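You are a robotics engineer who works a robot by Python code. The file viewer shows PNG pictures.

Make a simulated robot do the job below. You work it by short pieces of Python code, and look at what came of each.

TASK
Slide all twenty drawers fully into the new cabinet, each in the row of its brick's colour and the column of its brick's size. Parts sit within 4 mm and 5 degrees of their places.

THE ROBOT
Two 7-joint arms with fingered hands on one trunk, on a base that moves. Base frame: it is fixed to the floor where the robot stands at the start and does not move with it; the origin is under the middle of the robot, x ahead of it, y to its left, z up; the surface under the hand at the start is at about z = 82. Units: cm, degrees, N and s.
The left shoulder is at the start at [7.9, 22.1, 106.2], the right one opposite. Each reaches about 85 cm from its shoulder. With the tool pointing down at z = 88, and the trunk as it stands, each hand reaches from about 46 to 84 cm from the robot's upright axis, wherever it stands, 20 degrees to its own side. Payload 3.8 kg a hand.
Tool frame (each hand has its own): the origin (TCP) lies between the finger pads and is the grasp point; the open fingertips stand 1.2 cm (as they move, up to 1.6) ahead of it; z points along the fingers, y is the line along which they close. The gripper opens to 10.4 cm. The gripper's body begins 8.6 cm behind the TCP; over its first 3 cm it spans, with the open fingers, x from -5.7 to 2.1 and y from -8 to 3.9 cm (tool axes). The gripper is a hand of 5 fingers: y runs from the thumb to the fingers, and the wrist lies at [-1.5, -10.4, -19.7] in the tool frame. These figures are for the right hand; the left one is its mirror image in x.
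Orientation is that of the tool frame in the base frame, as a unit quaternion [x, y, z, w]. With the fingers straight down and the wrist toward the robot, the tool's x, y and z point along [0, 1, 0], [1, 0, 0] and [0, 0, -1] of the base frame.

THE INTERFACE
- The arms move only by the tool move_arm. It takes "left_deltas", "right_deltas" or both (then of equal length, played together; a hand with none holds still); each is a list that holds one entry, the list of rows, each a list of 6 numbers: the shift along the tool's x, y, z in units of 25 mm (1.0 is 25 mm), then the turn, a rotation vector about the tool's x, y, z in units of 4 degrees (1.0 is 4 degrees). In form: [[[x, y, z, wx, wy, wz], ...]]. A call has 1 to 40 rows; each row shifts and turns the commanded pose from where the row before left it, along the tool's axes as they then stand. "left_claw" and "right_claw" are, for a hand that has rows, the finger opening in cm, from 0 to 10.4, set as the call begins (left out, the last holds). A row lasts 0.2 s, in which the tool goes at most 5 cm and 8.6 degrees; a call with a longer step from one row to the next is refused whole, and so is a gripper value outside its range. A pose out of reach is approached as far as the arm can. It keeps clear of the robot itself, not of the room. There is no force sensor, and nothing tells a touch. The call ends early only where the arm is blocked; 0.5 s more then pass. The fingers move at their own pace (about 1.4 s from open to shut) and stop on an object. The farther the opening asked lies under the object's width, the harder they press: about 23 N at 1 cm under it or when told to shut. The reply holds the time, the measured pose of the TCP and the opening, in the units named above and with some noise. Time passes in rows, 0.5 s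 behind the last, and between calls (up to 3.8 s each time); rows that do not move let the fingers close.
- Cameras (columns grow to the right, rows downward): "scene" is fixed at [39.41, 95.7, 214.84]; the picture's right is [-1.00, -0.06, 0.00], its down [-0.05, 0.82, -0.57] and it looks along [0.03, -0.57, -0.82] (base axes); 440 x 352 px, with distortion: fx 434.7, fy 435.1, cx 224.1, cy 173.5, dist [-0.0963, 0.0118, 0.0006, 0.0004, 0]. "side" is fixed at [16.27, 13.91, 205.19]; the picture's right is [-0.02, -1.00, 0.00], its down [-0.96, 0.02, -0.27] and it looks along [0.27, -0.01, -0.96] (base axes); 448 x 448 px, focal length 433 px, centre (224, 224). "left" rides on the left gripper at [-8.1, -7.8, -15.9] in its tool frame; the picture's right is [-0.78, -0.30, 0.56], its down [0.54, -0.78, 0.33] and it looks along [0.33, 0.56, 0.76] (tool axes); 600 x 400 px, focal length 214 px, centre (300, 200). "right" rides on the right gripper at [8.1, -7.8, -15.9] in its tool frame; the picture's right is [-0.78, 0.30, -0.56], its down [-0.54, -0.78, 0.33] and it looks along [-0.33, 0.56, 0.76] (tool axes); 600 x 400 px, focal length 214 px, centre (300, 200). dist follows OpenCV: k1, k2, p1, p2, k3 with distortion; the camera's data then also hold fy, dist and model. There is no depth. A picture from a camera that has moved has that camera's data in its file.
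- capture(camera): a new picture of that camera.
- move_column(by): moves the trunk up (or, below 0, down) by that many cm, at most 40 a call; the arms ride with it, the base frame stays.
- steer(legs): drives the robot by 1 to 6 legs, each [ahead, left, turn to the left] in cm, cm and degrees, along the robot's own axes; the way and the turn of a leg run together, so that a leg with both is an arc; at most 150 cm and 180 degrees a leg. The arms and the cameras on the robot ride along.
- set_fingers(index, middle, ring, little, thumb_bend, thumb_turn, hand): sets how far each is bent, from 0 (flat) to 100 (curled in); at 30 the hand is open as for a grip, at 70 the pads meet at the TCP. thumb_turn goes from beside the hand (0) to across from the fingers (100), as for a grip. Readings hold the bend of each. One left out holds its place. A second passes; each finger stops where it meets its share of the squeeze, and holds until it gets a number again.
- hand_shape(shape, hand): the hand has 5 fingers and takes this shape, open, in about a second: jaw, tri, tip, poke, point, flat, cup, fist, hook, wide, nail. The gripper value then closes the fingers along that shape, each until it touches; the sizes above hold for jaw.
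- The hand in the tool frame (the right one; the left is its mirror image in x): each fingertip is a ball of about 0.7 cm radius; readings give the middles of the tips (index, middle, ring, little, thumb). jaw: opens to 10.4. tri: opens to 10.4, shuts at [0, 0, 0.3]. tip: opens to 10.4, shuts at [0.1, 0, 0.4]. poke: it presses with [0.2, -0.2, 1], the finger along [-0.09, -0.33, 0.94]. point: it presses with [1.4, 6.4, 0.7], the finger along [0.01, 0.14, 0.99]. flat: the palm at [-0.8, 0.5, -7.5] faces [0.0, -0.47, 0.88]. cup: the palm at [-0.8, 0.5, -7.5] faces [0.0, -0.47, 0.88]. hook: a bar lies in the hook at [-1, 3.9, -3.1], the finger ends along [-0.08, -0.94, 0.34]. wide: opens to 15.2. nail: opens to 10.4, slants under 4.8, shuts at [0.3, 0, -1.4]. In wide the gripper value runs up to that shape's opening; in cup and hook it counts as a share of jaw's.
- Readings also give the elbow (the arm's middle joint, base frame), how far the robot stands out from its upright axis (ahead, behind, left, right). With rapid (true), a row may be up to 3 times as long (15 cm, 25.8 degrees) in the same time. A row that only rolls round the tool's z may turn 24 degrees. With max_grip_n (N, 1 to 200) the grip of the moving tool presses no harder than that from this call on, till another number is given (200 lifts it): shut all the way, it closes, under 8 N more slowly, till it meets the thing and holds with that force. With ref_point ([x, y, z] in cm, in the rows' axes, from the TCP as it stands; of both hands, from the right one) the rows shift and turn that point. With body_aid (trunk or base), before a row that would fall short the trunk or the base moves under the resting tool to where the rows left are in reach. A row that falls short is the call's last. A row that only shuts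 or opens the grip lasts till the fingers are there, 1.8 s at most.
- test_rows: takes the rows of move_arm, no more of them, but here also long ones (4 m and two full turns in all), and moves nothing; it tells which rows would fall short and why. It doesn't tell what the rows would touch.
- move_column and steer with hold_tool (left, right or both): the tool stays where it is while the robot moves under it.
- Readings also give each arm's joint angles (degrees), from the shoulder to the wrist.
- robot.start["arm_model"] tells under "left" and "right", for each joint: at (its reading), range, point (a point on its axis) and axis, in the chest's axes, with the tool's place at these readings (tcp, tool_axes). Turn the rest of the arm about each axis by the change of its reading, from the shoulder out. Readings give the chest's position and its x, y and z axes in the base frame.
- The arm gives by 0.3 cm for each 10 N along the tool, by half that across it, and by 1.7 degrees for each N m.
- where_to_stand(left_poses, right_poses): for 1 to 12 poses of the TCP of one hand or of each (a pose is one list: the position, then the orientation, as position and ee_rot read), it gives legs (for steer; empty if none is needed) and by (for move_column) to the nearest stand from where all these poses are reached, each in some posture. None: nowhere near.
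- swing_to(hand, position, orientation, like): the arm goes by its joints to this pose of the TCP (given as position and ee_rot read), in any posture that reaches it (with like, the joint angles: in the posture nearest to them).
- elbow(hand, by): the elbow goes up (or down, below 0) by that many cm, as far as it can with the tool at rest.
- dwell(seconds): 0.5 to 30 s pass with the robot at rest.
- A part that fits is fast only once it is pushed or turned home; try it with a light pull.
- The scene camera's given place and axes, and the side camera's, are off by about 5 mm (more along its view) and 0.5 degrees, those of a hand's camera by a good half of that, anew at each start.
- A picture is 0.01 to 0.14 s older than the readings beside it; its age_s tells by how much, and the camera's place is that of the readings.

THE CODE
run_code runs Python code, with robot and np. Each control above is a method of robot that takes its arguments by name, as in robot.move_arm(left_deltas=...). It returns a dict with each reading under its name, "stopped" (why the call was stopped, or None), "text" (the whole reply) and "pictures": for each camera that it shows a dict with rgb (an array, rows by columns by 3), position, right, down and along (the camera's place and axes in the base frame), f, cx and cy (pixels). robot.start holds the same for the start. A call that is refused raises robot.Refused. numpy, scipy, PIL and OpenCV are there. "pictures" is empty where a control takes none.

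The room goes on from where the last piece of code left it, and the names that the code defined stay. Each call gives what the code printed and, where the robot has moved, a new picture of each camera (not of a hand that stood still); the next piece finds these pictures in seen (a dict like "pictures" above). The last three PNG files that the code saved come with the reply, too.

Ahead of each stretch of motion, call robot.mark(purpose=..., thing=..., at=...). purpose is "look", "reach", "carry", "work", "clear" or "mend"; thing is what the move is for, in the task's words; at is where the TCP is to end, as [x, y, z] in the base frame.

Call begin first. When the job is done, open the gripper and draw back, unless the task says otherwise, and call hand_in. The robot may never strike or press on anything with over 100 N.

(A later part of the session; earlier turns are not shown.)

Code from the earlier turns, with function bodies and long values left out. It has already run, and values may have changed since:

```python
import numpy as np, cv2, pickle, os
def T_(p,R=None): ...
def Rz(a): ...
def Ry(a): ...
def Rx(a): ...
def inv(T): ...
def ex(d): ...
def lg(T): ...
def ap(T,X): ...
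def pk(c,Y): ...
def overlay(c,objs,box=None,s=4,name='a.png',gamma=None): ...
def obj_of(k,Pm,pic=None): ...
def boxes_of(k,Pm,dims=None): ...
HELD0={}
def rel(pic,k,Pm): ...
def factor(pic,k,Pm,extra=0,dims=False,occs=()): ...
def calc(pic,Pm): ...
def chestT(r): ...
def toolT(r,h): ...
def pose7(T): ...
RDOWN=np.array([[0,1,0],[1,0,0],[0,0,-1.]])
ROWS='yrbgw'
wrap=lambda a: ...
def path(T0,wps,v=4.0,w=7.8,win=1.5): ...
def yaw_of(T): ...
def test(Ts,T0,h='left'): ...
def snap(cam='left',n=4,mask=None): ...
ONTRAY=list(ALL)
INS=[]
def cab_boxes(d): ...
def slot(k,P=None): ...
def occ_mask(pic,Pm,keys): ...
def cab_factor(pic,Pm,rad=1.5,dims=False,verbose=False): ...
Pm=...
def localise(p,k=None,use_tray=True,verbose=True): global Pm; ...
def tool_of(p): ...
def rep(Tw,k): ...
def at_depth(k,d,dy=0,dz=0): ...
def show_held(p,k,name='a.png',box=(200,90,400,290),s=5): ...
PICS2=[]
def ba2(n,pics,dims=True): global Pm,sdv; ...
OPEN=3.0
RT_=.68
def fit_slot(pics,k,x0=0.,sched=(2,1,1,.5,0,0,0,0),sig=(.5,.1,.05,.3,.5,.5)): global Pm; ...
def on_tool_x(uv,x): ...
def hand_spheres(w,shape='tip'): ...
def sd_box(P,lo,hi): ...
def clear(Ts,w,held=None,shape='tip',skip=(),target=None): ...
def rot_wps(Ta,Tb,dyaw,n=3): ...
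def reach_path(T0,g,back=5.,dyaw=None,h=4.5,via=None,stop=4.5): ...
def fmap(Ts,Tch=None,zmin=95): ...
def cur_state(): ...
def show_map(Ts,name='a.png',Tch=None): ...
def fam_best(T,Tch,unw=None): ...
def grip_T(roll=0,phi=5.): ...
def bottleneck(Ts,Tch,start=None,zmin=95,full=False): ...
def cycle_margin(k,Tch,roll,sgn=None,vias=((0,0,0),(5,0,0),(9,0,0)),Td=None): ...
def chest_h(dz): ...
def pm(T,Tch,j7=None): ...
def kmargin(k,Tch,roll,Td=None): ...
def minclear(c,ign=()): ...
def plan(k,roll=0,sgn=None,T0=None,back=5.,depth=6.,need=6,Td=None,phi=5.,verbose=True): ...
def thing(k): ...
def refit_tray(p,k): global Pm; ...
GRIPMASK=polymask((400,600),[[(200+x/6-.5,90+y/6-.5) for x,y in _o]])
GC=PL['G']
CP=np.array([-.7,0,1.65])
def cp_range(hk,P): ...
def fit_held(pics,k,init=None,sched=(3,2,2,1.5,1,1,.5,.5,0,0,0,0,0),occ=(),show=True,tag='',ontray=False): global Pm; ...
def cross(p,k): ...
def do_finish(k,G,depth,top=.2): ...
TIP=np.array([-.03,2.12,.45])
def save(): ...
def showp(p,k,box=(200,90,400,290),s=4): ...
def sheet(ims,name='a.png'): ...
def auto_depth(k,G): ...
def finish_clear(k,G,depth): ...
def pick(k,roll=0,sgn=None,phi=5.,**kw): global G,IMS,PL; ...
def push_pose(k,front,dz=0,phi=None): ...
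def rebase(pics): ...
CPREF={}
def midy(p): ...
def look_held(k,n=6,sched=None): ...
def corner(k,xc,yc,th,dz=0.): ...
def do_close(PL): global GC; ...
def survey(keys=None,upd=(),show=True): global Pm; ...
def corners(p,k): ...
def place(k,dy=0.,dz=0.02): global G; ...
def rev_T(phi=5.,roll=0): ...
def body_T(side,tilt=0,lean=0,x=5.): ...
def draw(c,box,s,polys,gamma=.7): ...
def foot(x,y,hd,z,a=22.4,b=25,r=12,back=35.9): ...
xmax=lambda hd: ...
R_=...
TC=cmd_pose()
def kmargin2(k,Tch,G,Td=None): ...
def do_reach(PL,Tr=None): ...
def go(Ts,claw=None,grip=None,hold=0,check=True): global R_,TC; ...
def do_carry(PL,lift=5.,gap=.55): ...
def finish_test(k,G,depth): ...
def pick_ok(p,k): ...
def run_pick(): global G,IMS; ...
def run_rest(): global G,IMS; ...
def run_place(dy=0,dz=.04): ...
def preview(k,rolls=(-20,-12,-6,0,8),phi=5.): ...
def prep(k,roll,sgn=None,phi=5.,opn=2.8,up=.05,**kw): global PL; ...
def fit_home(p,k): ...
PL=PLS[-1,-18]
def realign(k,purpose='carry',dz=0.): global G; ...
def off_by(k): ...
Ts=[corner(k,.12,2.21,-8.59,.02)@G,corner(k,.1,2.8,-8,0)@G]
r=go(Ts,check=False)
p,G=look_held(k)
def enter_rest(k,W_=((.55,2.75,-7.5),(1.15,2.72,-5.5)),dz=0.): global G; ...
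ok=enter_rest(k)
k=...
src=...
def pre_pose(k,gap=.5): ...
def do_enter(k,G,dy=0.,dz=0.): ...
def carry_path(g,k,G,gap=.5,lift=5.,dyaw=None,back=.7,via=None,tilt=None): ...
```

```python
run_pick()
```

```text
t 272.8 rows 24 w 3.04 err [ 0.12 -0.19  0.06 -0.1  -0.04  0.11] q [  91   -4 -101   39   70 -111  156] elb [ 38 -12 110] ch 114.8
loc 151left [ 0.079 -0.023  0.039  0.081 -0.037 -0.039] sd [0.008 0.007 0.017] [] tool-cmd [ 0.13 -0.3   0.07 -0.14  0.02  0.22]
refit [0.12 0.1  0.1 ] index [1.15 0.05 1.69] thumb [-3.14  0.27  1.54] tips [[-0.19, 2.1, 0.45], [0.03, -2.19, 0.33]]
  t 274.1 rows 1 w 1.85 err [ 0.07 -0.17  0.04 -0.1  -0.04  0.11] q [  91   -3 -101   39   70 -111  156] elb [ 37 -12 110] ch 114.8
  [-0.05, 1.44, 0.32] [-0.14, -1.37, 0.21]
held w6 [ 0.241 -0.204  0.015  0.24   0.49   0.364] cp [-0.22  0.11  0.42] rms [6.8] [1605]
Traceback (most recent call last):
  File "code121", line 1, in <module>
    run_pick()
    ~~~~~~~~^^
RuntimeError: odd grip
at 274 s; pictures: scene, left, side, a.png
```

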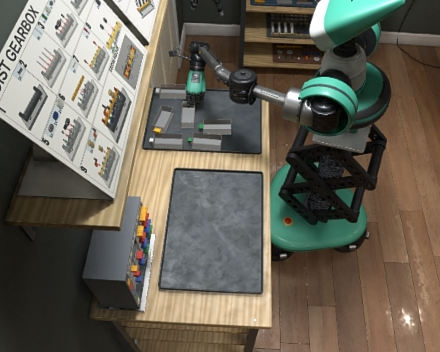

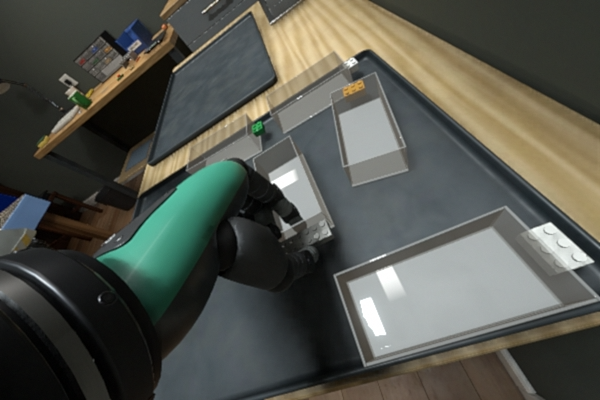

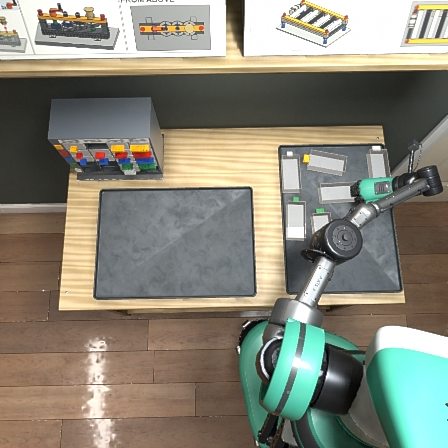

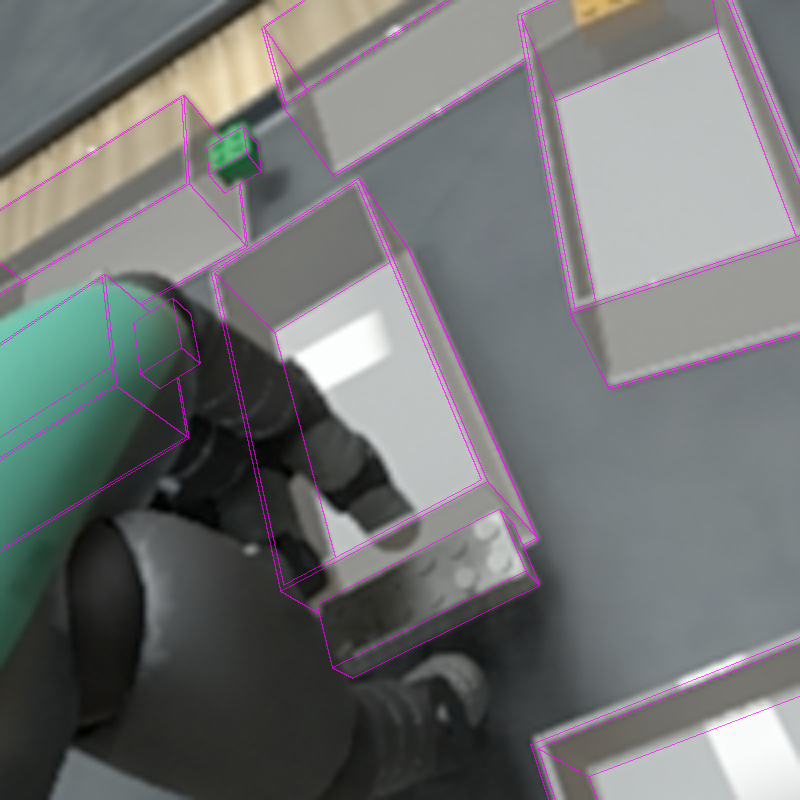

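```python
src='''
def do_close(PL):
    global GC
    k=PL['k']; GC=PL['G']; r=go([TC],claw=0,grip=10,check=False); print(' ',r['left_fingertips'][0],r['left_fingertips'][4])
    ONTRAY.remove(k); p=snap('left',5,GRIPMASK); hk='h'+k; p['occ']=[hk]; HELD0[hk]=inv(GC); Pm[hk]=np.zeros(6); localise(p,verbose=False)
    init=lg(GC@inv(tool_of(p))@obj_of(k,Pm)); init[0]=(midy(p)+.2)*(-1 if PL.get('rev') else 1)
    fit_held([p],k,init,ontray=True); CPREF[k]=(ap(HELD0[hk]@ex(Pm[hk]),CP),midy(p),midy(p)); p['Tw']=obj_of(hk,Pm,p); PICS2.append(p)
    if not 2.55<p['tips'][0,1]-p['tips'][4,1]<3.2 or np.abs(Pm[hk][3:]).max()>3.5: raise RuntimeError('odd grip')
    return p
'''
open('lib38.py','w').write(src); exec(src)
p2=PICS2[-1]
p3,G=do_carry(PL); corners(p3,k); print(off_by(k)); sheet([showp(p2,k),showp(p3,k)])
```

```text
carry (0, 0, 0) {'ing6': (1.3, 14, 75), 'w2': (1.7, 1, 70), 'g2': (1.81, 3, 38), 'cab': (2.8, 14, 74)}
  t 279.0 rows 22 w 1.77 err [ 0.04  0.18  0.03 -0.03  0.14 -0.08] q [ 122  118 -113   79  109  -53  -33] elb [ 12  31 109] ch 114.94
  [-0.04, 1.58, 0.44] [-0.12, -1.31, 0.27]
loc 153left [ 0.087 -0.026 -0.055  0.012  0.055 -0.12 ] sd [0.031 0.038 0.015] [('cab', 4, 0.01)] tool-cmd [ 0.03  0.15  0.01 -0.1   0.06 -0.  ]
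held w6 [ 0.227 -0.254 -0.003  0.069  2.362  1.229] cp [-0.27  0.15  0.43] rms [8.4] [1754]
rear [-0.77 -0.11 -0.13] front [-11.67   1.45   0.06] ypr [-8.12  0.97 -0.11]
corners [[-0.44, 2.46, 0.01], [-1.17, -2.67, 0.02], [-0.38, 2.46, 3.3], [-1.11, -2.68, 3.31]]
[-0.409  0.131 -0.137]
at 279 s; pictures: scene, left, side, a.png
```

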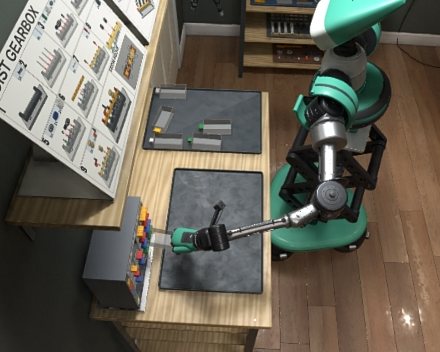

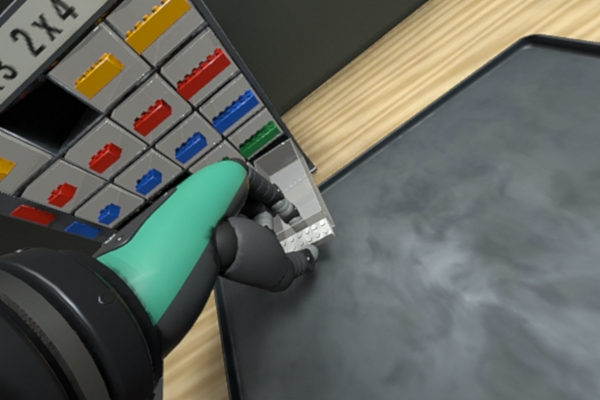

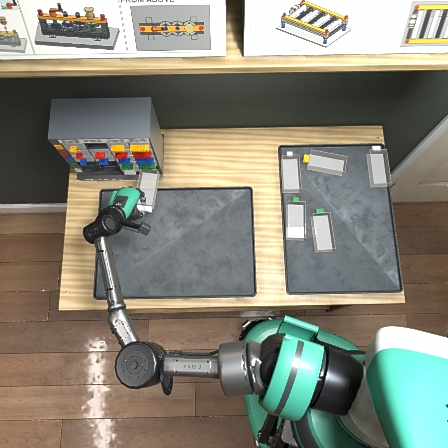

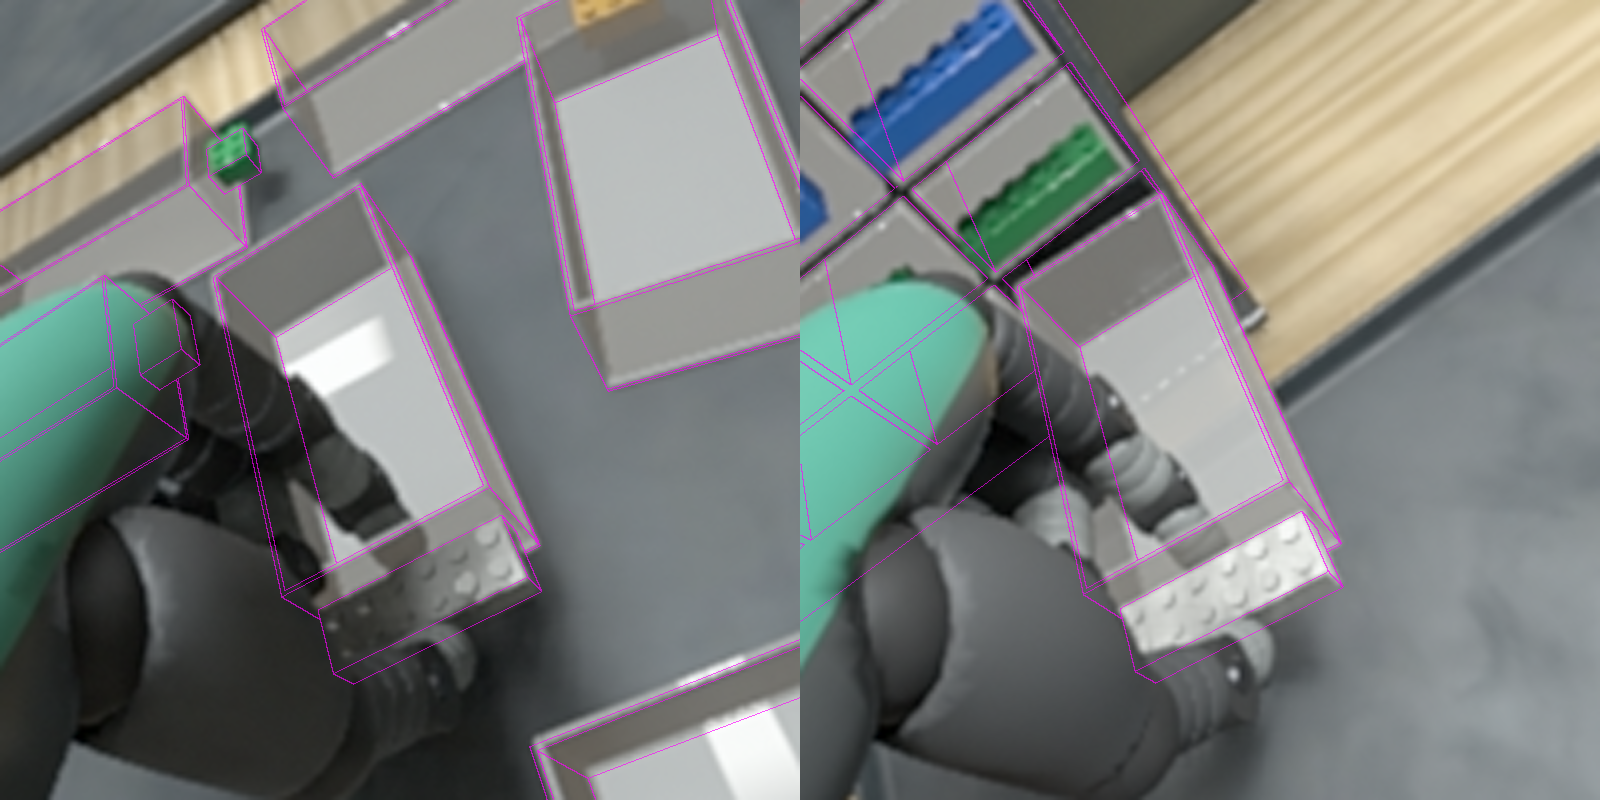

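```python
src='''
def ins_factors(p,e=0,maxd=30):
    F=[]; Tw=p.get('Tw')
    for j in p['inserted']:
        key='h'+j+'x'; ref=slot(j)@T_([-.05,.04,0]); HELD0[key]=inv(tool_of(p))@ref; Pm[key]=np.zeros(6)
        Y=ap(rel(p,key,Pm),[0,0,1.65])
        if Y[2]<5 or np.linalg.norm(Y)>maxd: continue
        uv=pk(p['c'],Y)
        if not(20<uv[0]<580 and 20<uv[1]<380) or p['mask'][int(uv[1]),int(uv[0])]: continue
        f=factor(p,key,Pm,e,False,['cab']+p.get('occ',[]))
        if f and f['n']>200:
            H=f['H']; d=np.linalg.solve(H+np.diag(1/np.square([.06,.5,.5,.2,.2,.3])),f['g']); F.append((j,np.round(d[:3],2).tolist(),f['n']))
    return F
'''
exec(src)
for q in (p3,): print(ins_factors(q))
sheet([overlay(calc(p3,Pm),[(slot(j)@T_([-.05,.04,0]),boxes_of(j,Pm)[5:]) for j in INS]+[(obj_of('cab',Pm),cab_boxes(Pm['cdim']))],(40,0,340,240),5,None,gamma=.7)])
```

```text
[('r2', [-0.05, -0.02, 0.01], 1025), ('y4', [-0.03, 0.03, 0.0], 1367), ('r4', [-0.04, 0.05, 0.01], 1156), ('b6', [-0.01, 0.08, -0.01], 1085), ('r3', [-0.04, 0.02, 0.01], 1122), ('g6', [-0.03, 0.08, -0.02], 794), ('b4', [-0.03, 0.09, 0.0], 917), ('r6', [-0.04, 0.08, 0.01], 1292), ('b3', [-0.03, 0.03, 0.01], 624)]
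at 279 s; pictures: a.png
```

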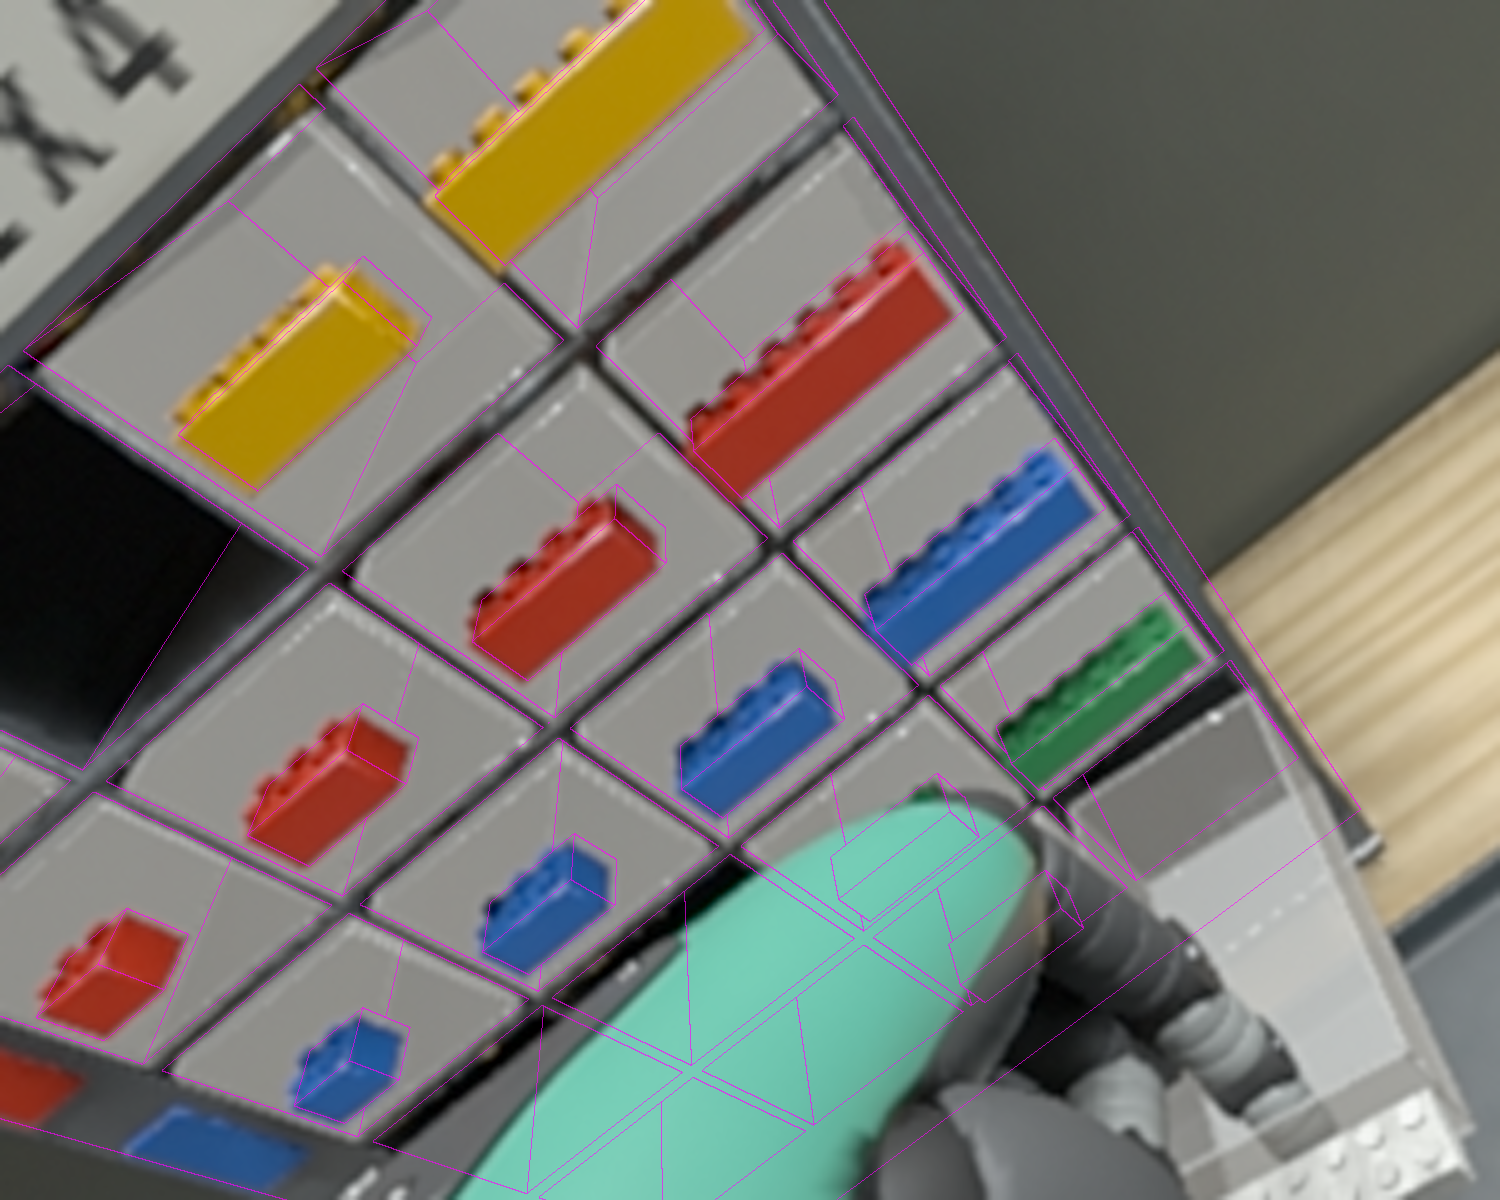

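```python
ok=run_place(0.04,0.02)
if ok:
    fit_home(PICS2[-1],k); ps,out=survey(show=False)
    k='g3'; preview(k,(-18,-12,-6))
    if prep(k,-10,-1): print(np.round(bottleneck([TC]+PL['Tr'],chestT(R_),cur_state(),full=True)[1]).astype(int)[::3])
```

```text
5.9 every row is in reach
  t 280.1 rows 4 w 1.77 err [-0.12  0.14  0.04  0.15 -0.02  0.06] q [ 122  116 -114   79  109  -50  -30] elb [ 13  31 109] ch 114.94
  [-0.04, 1.58, 0.44] [-0.12, -1.31, 0.27]
loc 154left [ 0.065 -0.028  0.013 -0.045 -0.001 -0.065] sd [0.042 0.042 0.015] [('cab', 3, 0.0)] tool-cmd [-0.19  0.17  0.03  0.2  -0.02  0.12]
held w6 [ 0.23  -0.254 -0.001  0.039  2.31   1.29 ] cp [-0.27  0.16  0.43] rms [7.9] [1542]
rear [ 0.92  0.   -0.01] front [-10.03   1.18   0.04] ypr [-6.12  0.22 -0.09]
ENTERED [[1.19, 2.58, 1.78], [0.64, -2.58, 1.79]]
  t 281.6 rows 5 w 1.77 err [-0.04  0.18  0.03 -0.17 -0.29  0.31] q [ 119  108 -116   76  108  -43  -20] elb [ 17  31 110] ch 114.44
  t 284.5 rows 8 w 3.17 err [-0.28  0.03  0.03 -0.07 -0.16  0.06] q [ 122  132 -122   99   95  -16  -24] elb [  6  29 106] ch 114.58
in slot w6 [-5.36  0.01  0.04  0.01 -0.87 -0.25] sd [0.21 0.04 0.09] [489]
  t 286.0 rows 5 w 3.02 err [-0.15 -0.02 -0.04 -0.07 -0.32  0.02] q [ 129  120 -129   88   95  -14  -21] elb [ 12  31 107] ch 114.86
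tip [0.05, 1.81, 0.41] front by finger [-0.21 -0.08  1.45]
in slot w6 [-0.06 -0.04 -0.01  0.02  0.    0.08] sd [0.09 0.03 0.05] [194]
in slot w6 [-0.06 -0.04 -0.01  0.01 -0.    0.03] sd [0.06 0.03 0.03] [195]
{'w2': [0.01, 0.0, 0.16], 'y3': [0.04, -0.03, -0.12], 'g2': [0.01, -0.02, -0.2], 'g3': [-0.01, 0.0, -0.02], 'w3': [0.05, -0.01, 0.08]}
g3 -18 5.6 [23. 21. 28. 42. 30. 41.] [('g2', (2.6, 1, 19)), ('w2', (3.19, 1, 20))]
g3 -12 5.5 [22. 20. 30. 44. 30. 41.] [('g2', (2.89, 1, 18)), ('w2', (3.65, 1, 20))]
g3 -6 5.5 [21. 18. 33. 40. 30. 41.] [('g2', (3.06, 1, 18)), ('w2', (4.1, 1, 20))]
depth 5.5 {'inb3': (0.2, 4, 3), 'inr3': (0.57, 1, 4), 'cab': (1.35, 4, 0), 'iny4': (1.37, 1, 6)}
g3 roll -10 reach (0, 0, 0) 28 16 {'g2': (1.72, 19, 16), 'w2': (3.89, 19, 17), 'inw6': (3.99, 0, 0), 'ing6': (4.15, 0, 2)} 
   carry (0, 0, 0) 27 20 {'g2': (1.75, 0, 34), 'ing4': (2.13, 20, 74), 'ing6': (2.32, 19, 75), 'inb3': (2.4, 21, 75)} 
   at grip {'g2': (2.96, 1, 18), 'w2': (3.8, 1, 20), 'y3': (7.21, 1, 20), 'wall': (10.99, 0, 25)}
[[ 128  119 -129   88   96  -13  -21   80   18]
 [ 104  123 -116   97  140  -12  -61   92   24]
 [ 115  121 -118   95  137  -34  -71   84   26]
 [ 120  113 -122   91  139  -50  -82   84   25]
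 [ 124  102 -127   88  142  -62  -92   88   20]
 [ 107   88 -115   85  147  -70 -103   96   17]
 [ 107   73 -116   81  146  -79 -112  100   18]
 [ 107   58 -115   76  145  -87 -122  104   19]
 [ 103   43 -109   69  139  -96 -131  104   19]
 [  94   37 -102   64  131  -98 -136  100   17]]
at 286 s; pictures: scene, left, side, a.png
```

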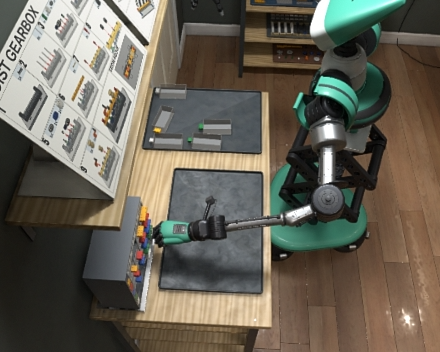

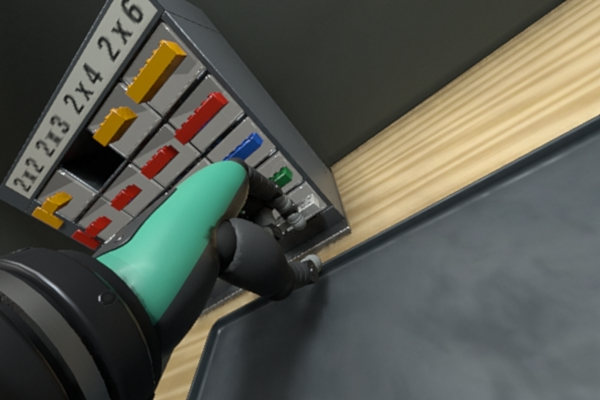

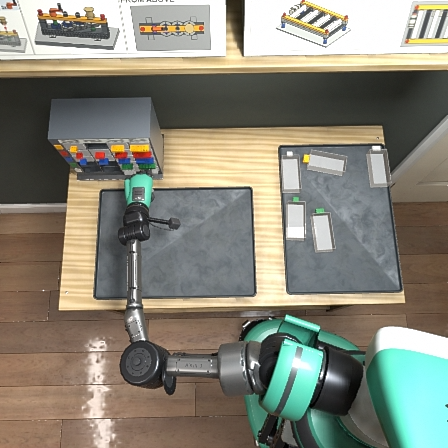

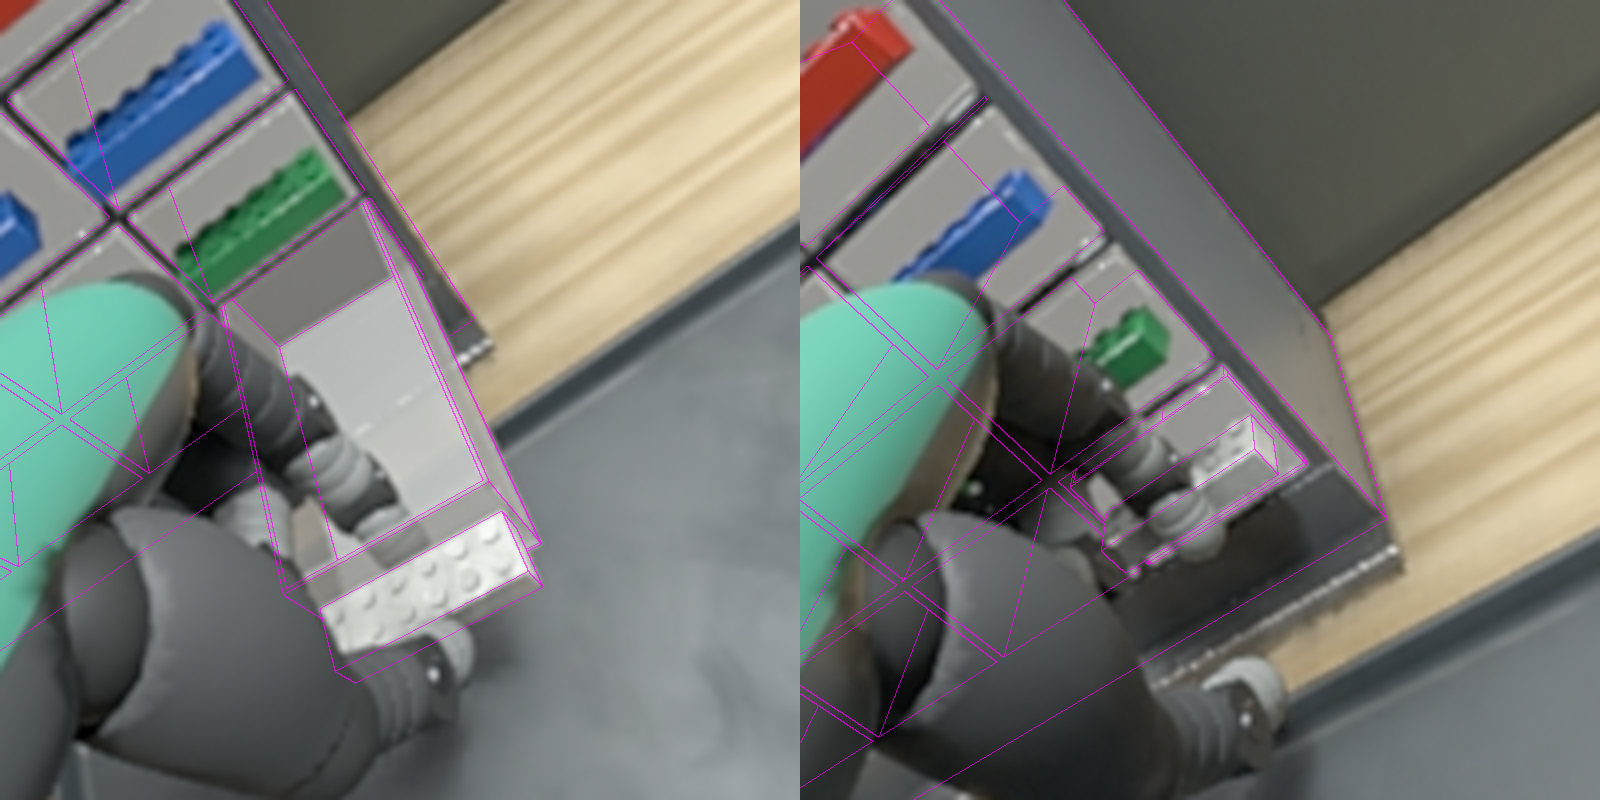

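```python
Tr=reach_path(TC,PL['g'],5.,-176.5 if wrap(yaw_of(PL['g'])-yaw_of(TC))<0 else -183,via=(0,0,2.),stop=0,h=3.2)
dy=wrap(yaw_of(PL['g'])-yaw_of(TC)); dy=dy-360 if dy>0 else dy
Tr=reach_path(TC,PL['g'],5.,dy,via=(0,0,2.),stop=0,h=3.4)
tx=test(Tr,TC); print(dy,clear(Tr[1:-3],OPEN,skip=[k]),tx)
if tx.startswith('every'):
    PL['Tr']=Tr; PL['via']=(0,0,1.); run_pick(); print(off_by(k))
```

```text
-177.65951419579972 {'g2': (2.58, 21, 16), 'inw6': (4.01, 0, 0), 'ing6': (4.15, 0, 2), 'w2': (4.59, 21, 17)} every row is in reach
  t 292.7 rows 28 w 2.77 err [-0.02  0.14  0.02  0.36  0.17  0.23] q [ 104   36 -118   66  141  -93 -140] elb [ 41   8 114] ch 113.85
loc 159left [0.02  0.031 0.037 0.093 0.01  0.02 ] sd [0.006 0.008 0.014] [] tool-cmd [0.19 0.14 0.03 0.34 0.21 0.13]
refit [0.02 0.03 0.01] index [1.75 0.21 1.71] thumb [-2.6   0.1   1.73] tips [[0.0, 2.12, 0.58], [-0.12, -2.21, 0.19]]
  t 294.0 rows 1 w 1.29 err [-0.01  0.15  0.03  0.36  0.17  0.23] q [ 104   36 -118   66  141  -93 -140] elb [ 41   8 114] ch 113.85
  [-0.06, 1.16, 0.46] [-0.04, -1.7, 0.26]
held g3 [ 0.02  -0.143 -0.058  0.859 -1.012 -2.59 ] cp [-0.15 -0.17  0.43] rms [6.8] [1624]
carry (0, 0, 1.0) {'g2': (1.78, 0, 28), 'ing4': (1.99, 20, 74), 'ing6': (2.26, 19, 74), 'inb3': (2.27, 21, 75)}
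  t 299.9 rows 27 w 1.39 err [-0.16  0.1  -0.11 -0.04 -0.16 -0.07] q [ 111  114 -102   70  103  -49  -41] elb [ 13  31 112] ch 115.07
  [-0.12, 1.06, 0.35] [-0.01, -1.85, 0.32]
loc 161left [-0.034  0.017 -0.006 -0.04  -0.075  0.016] sd [0.026 0.031 0.014] [('cab', 13, 0.04)] tool-cmd [-0.08  0.11 -0.07  0.02 -0.15 -0.09]
held g3 [-0.053 -0.211 -0.027 -0.02  -0.733 -0.883] cp [-0.2  -0.23  0.38] rms [5.4] [1732]
rear [-0.91 -0.03  0.28] front [-11.83   1.35   0.18] ypr [-7.21 -0.51 -1.05]
corners [[-0.57, 2.51, 0.37], [-1.23, -2.63, 0.46], [-0.6, 2.58, 3.67], [-1.25, -2.57, 3.76]]
[-0.584  0.215  0.228]
at 300 s; pictures: scene, left, side, a.png
```

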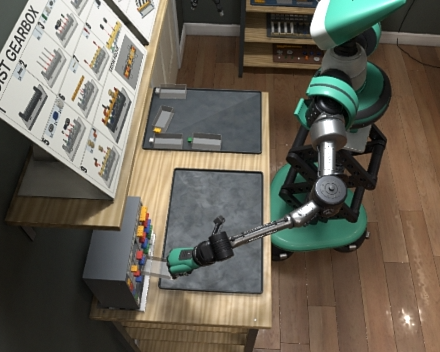

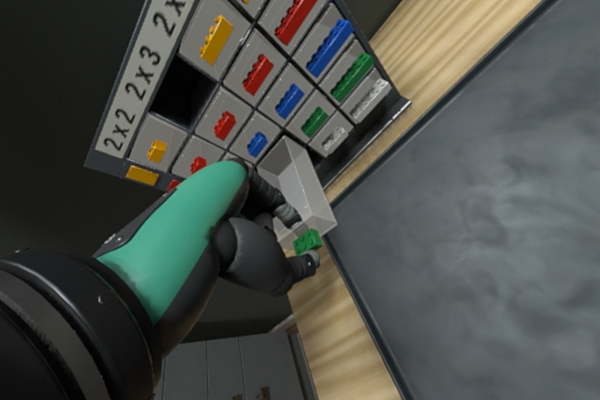

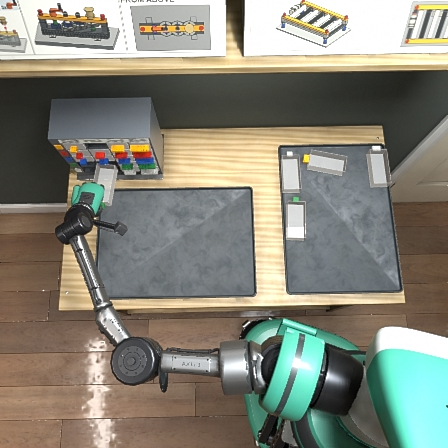

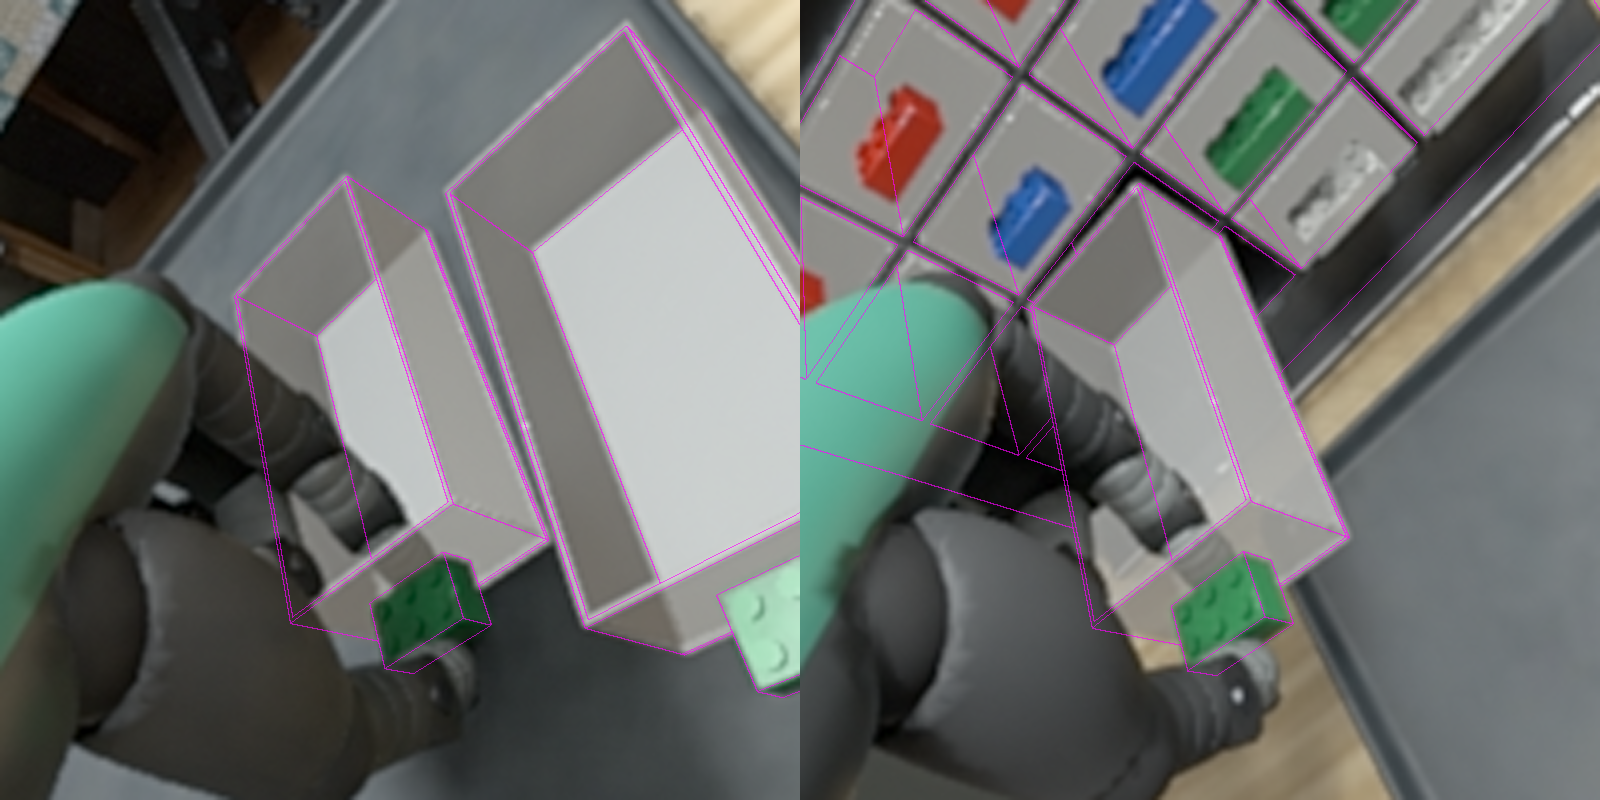

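```python
src='''
def realign(k,purpose='carry',dz=0.,gap=.33):
    global G
    Tp=T_([0,0,dz])@pre_pose(k,gap)@G; robot.mark(purpose=purpose,thing=thing(k),at=pose7(at_depth(k,PL['depth'])@G)[:3])
    r=go(path(TC,[(Tp,1.5)],win=.5),check=False); print(' ',r['left_fingertips'][0],r['left_fingertips'][4])
    p,G=look_held(k); corners(p,k); return p
def insert(k,dy=0.,dz=0.):
    o=off_by(k)
    if abs(o[1])>.3 or not -.2<o[2]<.12:
        p=realign(k); o=off_by(k); print('off',o); sheet([showp(p,k,s=5)])
        if abs(o[1])>.3 or not -.2<o[2]<.15: return False
    return run_place(dy,dz)
'''
open('lib39.py','w').write(src); exec(src)
ok=insert(k,0,0)
if ok: fit_home(PICS2[-1],k); ps,out=survey(show=False)
```

```text
t 301.0 rows 1 w 1.39 err [-0.14  0.22 -0.1  -0.42 -0.08  0.08] q [ 112  114 -103   69  104  -49  -44] elb [ 13  31 112] ch 115.07
  [-0.12, 1.06, 0.35] [-0.01, -1.85, 0.32]
loc 162left [-0.021  0.082  0.017 -0.039 -0.038 -0.016] sd [0.026 0.03  0.014] [('cab', 13, 0.06)] tool-cmd [-0.13  0.14 -0.07 -0.37 -0.13  0.09]
held g3 [-0.051 -0.207 -0.024  0.072 -0.722 -0.889] cp [-0.2  -0.23  0.38] rms [6.8] [1837]
rear [-0.71 -0.33  0.07] front [-11.58   1.44   0.  ] ypr [-9.25 -0.34  0.13]
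corners [[-0.28, 2.23, 0.21], [-1.12, -2.89, 0.2], [-0.3, 2.23, 3.51], [-1.14, -2.89, 3.5]]
off [-0.292 -0.1    0.072]
5.4 every row is in reach
  t 302.2 rows 4 w 1.39 err [-0.09  0.32 -0.08 -0.26 -0.15  0.37] q [ 110  111 -103   67  102  -47  -39] elb [ 15  31 112] ch 115.07
  [-0.12, 1.06, 0.35] [-0.01, -1.85, 0.32]
loc 163left [ 0.013  0.021  0.08  -0.055 -0.022 -0.017] sd [0.025 0.029 0.012] [('cab', 13, 0.11)] tool-cmd [-0.1   0.21 -0.01 -0.19 -0.2   0.36]
held g3 [-0.071 -0.203 -0.029  0.1   -0.869 -1.645] cp [-0.19 -0.25  0.39] rms [6.9] [1620]
rear [ 0.95  0.04 -0.07] front [-9.98  1.38 -0.06] ypr [-7.    0.08 -0.03]
ENTERED [[1.26, 2.62, 1.72], [0.63, -2.53, 1.72]]
  t 303.5 rows 4 w 1.39 err [-0.17  0.12  0.18 -0.11 -0.1   0.15] q [ 108  104 -103   66   94  -44  -22] elb [ 18  31 113] ch 114.97
  t 306.5 rows 8 w 2.89 err [-0.34  0.13  0.1   0.1  -0.07  0.33] q [ 130  126 -114   75  119  -34  -54] elb [  9  30 106] ch 114.97
in slot g3 [-5.85 -0.17 -0.17  0.   -1.91  1.34] sd [0.14 0.03 0.09] [370]
  t 307.9 rows 5 w 2.96 err [-0.13  0.09 -0.17  0.1  -0.07  0.33] q [ 140  114 -126   62  124  -33  -56] elb [ 16  30 107] ch 114.96
tip [-0.08, 1.71, 0.36] front by finger [-0.23 -0.2   1.61]
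in slot g3 [-0.1   0.04  0.   -0.06 -0.06 -0.05] sd [0.09 0.04 0.05] [125]
in slot g3 [-0.08  0.04  0.   -0.03 -0.01 -0.02] sd [0.06 0.03 0.03] [119]
{'w2': [0.01, 0.0, 0.15], 'y3': [0.04, -0.03, -0.13], 'g2': [0.02, -0.01, -0.18], 'w3': [0.06, -0.01, 0.07]}
at 308 s; pictures: scene, left, side, a.png
```

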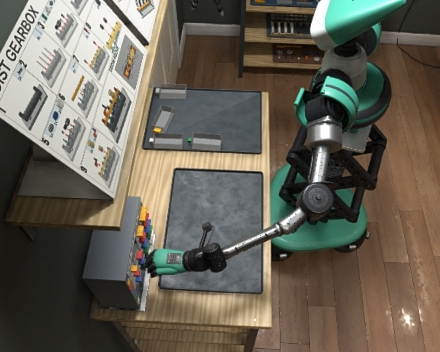

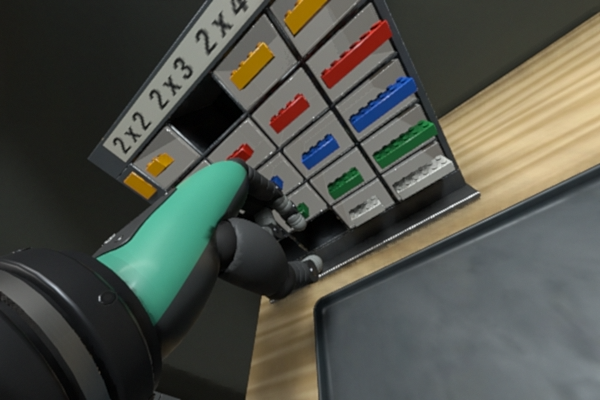

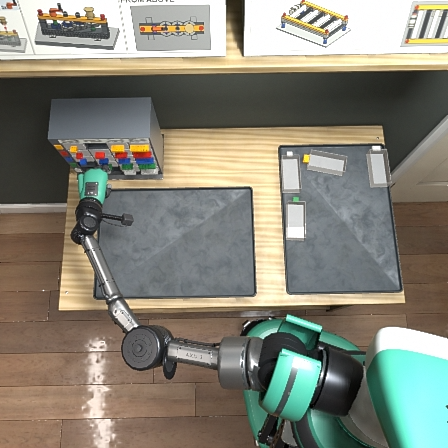

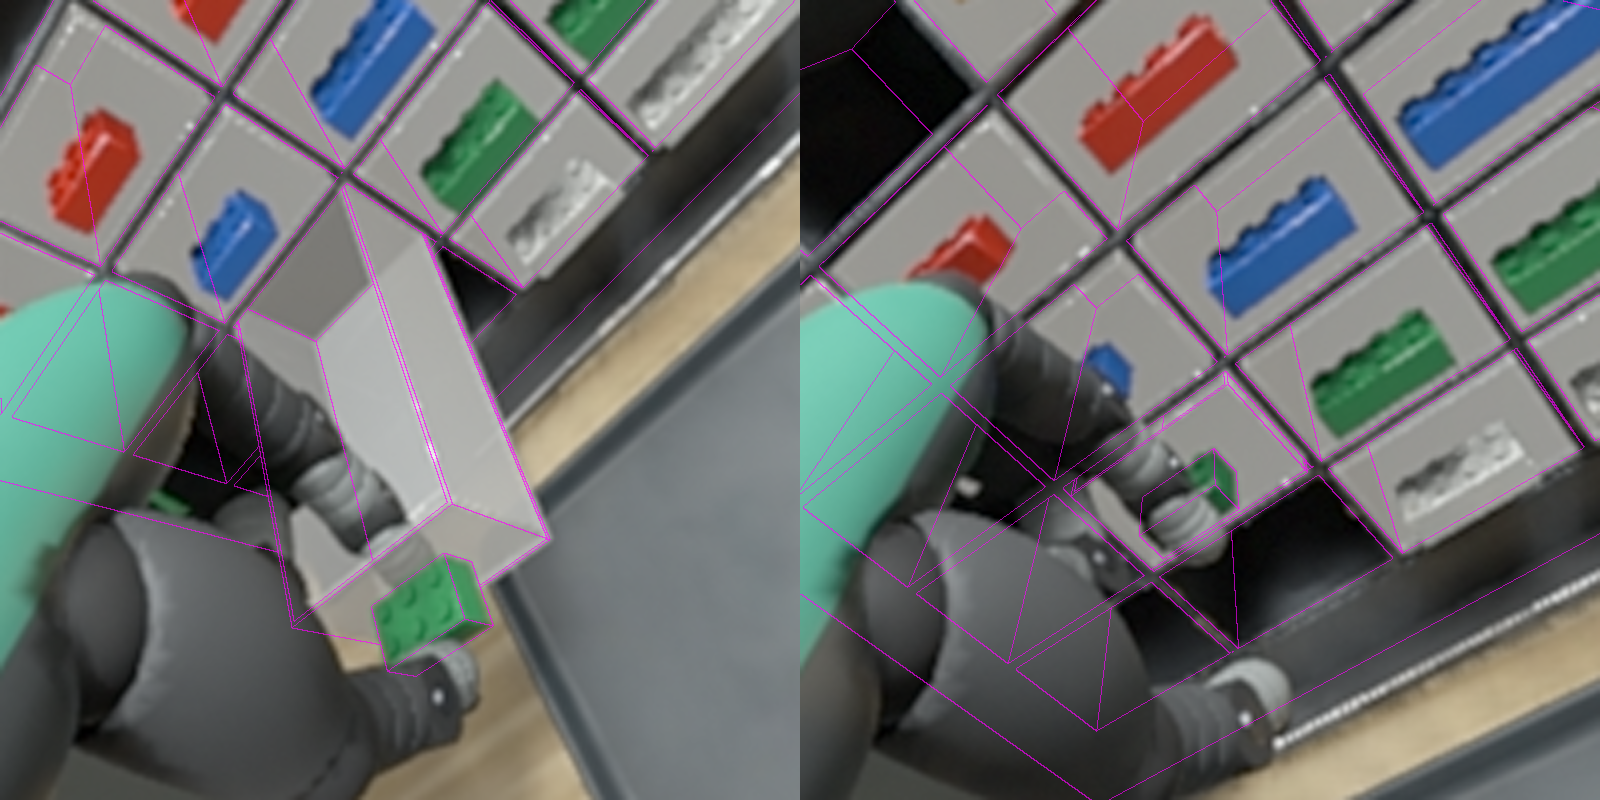

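```python
src='''
BOPEN=7.0
def plan_turn(k,Tset,tilt=0,lean=0,xg=4.9,vias=((0,0,0),(0,0,2),(3,0,2),(6,0,2),(-4,0,2))):
    Gb=body_T(1,tilt,lean,xg); g=obj_of(k,Pm)@Gb; s=Tset@Gb; Tch=chestT(R_); out=[]
    for v1 in vias:
        Tr=reach_path(TC,g,5.,None,via=v1,stop=0,h=3.2); c1=clear(Tr[1:-3],BOPEN); 
        if minclear(c1)<1.2: continue
        for v2 in vias[:3]:
            a=T_([0,0,5])@g; b=T_([0,0,4])@s; mids=rot_wps(a,b,wrap(yaw_of(b)-yaw_of(a)),4)
            for m,w in zip(mids,(.75,1,.75)): m[:3,3]+=np.array(v2)*w
            Tc_=path(g,[(a,3.)]+mids+[b,(T_([0,0,.8])@s,2.5),(T_([0,0,.05])@s,1.)]); c2=clear(Tc_[2:],5.2,inv(Gb),skip=[k])
            if minclear(c2)<1: continue
            m=bottleneck([TC]+Tr+Tc_,Tch,cur_state()); out.append((-min(m,15)+.5*(len(Tr)+len(Tc_))+.1*(np.abs(v1).sum()+np.abs(v2).sum()),v1,v2,Tr,Tc_,m,c1,c2))
    out.sort(key=lambda x:x[0])
    for _,v1,v2,Tr,Tc_,m,c1,c2 in out[:5]:
        tx=test(Tr+Tc_,TC); print(v1,v2,len(Tr),len(Tc_),round(m),c1,c2,tx[:90])
        if tx.startswith('every'):
            print('at grip',clear([T_([0,0,4])@g,g],BOPEN)); return dict(k=k,Gb=Gb,g=g,s=s,Tr=Tr,Tc=Tc_,Tset=Tset)
'''
open('lib40.py','w').write(src); exec(src)
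k='w2'; zt=Pm['zt'][0]
for xy in[(50,22),(52,26),(48,26)]:
    Tset=T_([*xy,zt],Rz(-90))
    print(xy,[round(pm(Tset@body_T(1,t,0,4.9),chestT(R_))) for t in(0,-10)],[kmargin2(k,chestT(R_),grip_T(r),Tset) for r in(-12,-8)])
print([(t,l,round(pm(obj_of(k,Pm)@body_T(1,t,l,4.9),chestT(R_)))) for t in(0,-10,-20) for l in(0,8)])
print([(t,l,round(pm(obj_of('w3',Pm)@body_T(1,t,l,4.7),chestT(R_)))) for t in(0,-10,-20,-25) for l in(0,8)])
PT=plan_turn(k,T_([51,24,zt],Rz(-90)),-8)
```

```text
(50, 22) [27, 22] [array([30., 34., 33., 22., 25., -1.]), array([30., 35., 26., 14., 25., -1.])]
(52, 26) [32, 34] [array([31., 33., 33., 22., 25., -1.]), array([30., 30., 26., 14., 25., -1.])]
(48, 26) [25, 23] [array([30., 33., 33., 22., 25., -1.]), array([30., 31., 26., 14., 25., -1.])]
[(0, 0, 42), (0, 8, 38), (-10, 0, 45), (-10, 8, 38), (-20, 0, 47), (-20, 8, 40)]
[(0, 0, -50), (0, 8, -6), (-10, 0, 22), (-10, 8, 26), (-20, 0, 38), (-20, 8, 40), (-25, 0, 44), (-25, 8, 44)]
(0, 0, 0) (0, 0, 0) 19 17 26 {'inb6': (1.2, 3, 2), 'ing6': (1.3, 3, 0), 'inr6': (1.34, 4, 9), 'inb4': (2.08, 1, 2)} {'g2': (2.02, 2, 74), 'y3': (4.05, 0, 38), 'wall': (8.92, 0, 77), 'cab': (12.34, 14, 77)} every row is in reach
at grip {'w2': (0.86, 1, 16), 'y3': (1.01, 1, 1), 'g2': (7.79, 1, 2), 'wall': (10.06, 0, 11)}
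at 308 s; pictures: scene, side
```

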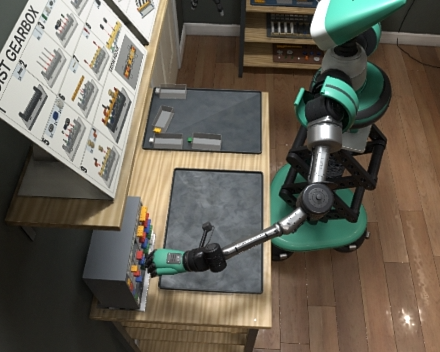

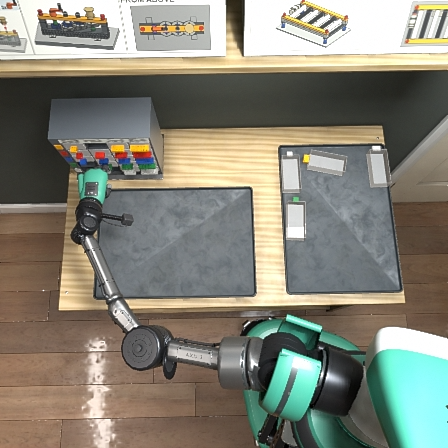

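```python
src='''
PROLL={'w2':-12,'g2':-12}
def push_pose(k,front,dz=0,phi=None):
    ri=ROWS.index(k[0])
    if phi is None: phi=28 if ri>0 and ROWS[ri-1]+k[1] in INS else 22
    R=Rx(-PROLL.get(k,0))@Ry(-phi)@RDOWN; c=np.array([front-Pm['dm'][6]-RT_,0,1.65+dz]); return slot(k)@T_(c-R@TIP,R)
def turn_reach(PT,n0=7):
    k=PT['k']; robot.mark(purpose='reach',thing=thing(k),at=pose7(PT['g'])[:3])
    go(PT['Tr'][:n0]); r=go(PT['Tr'][n0:],claw=BOPEN)
    print(np.round(ap(inv(obj_of(k,Pm))@toolT(r,'left'),np.array(r['left_fingertips'])),2).tolist())
    p=snap('left',4); sheet([overlay(calc(p,Pm),[(obj_of(j,Pm),boxes_of(j,Pm)) for j in ONTRAY],(150,60,450,360),3,None,gamma=.7)]); return p
'''
open('lib41.py','w').write(src); exec(src)
for j in('w2','g2'): print(j,kmargin2(j,chestT(R_),grip_T(-12),PT['Tset']),finish_clear(j,grip_T(-12),auto_depth(j,grip_T(-12))))
p=turn_reach(PT)
```

```text
w2 [30. 34. 33. 22. 27. 25.] {'inb2': (0.57, 1, 4), 'inr2': (0.78, 1, 8), 'cab': (1.29, 4, 2), 'inb3': (1.36, 0, 6)}
g2 [30. 34. 35. 25. 29. 29.] {'inb2': (0.23, 4, 3), 'inr2': (0.57, 1, 4), 'iny2': (0.78, 1, 8), 'cab': (1.35, 4, 0)}
  t 309.9 rows 7 w 2.99 err [-0.23 -0.04  0.05  0.05  0.1  -0.13] q [ 128  115 -119   88  118  -44  -54] elb [ 14  31 108] ch 114.74
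  t 312.9 rows 12 w 7.22 err [ 0.02  0.34 -0.06 -0.15  0.02  0.22] q [ 106   57 -118   74  136  -48  -78] elb [ 37  18 115] ch 114.66
[[4.92, 4.51, 2.25], [4.61, -0.08, 7.43], [3.18, -0.43, 8.39], [2.2, -0.4, 9.29], [4.82, -3.98, 2.29]]
at 313 s; pictures: scene, left, side, a.png
```

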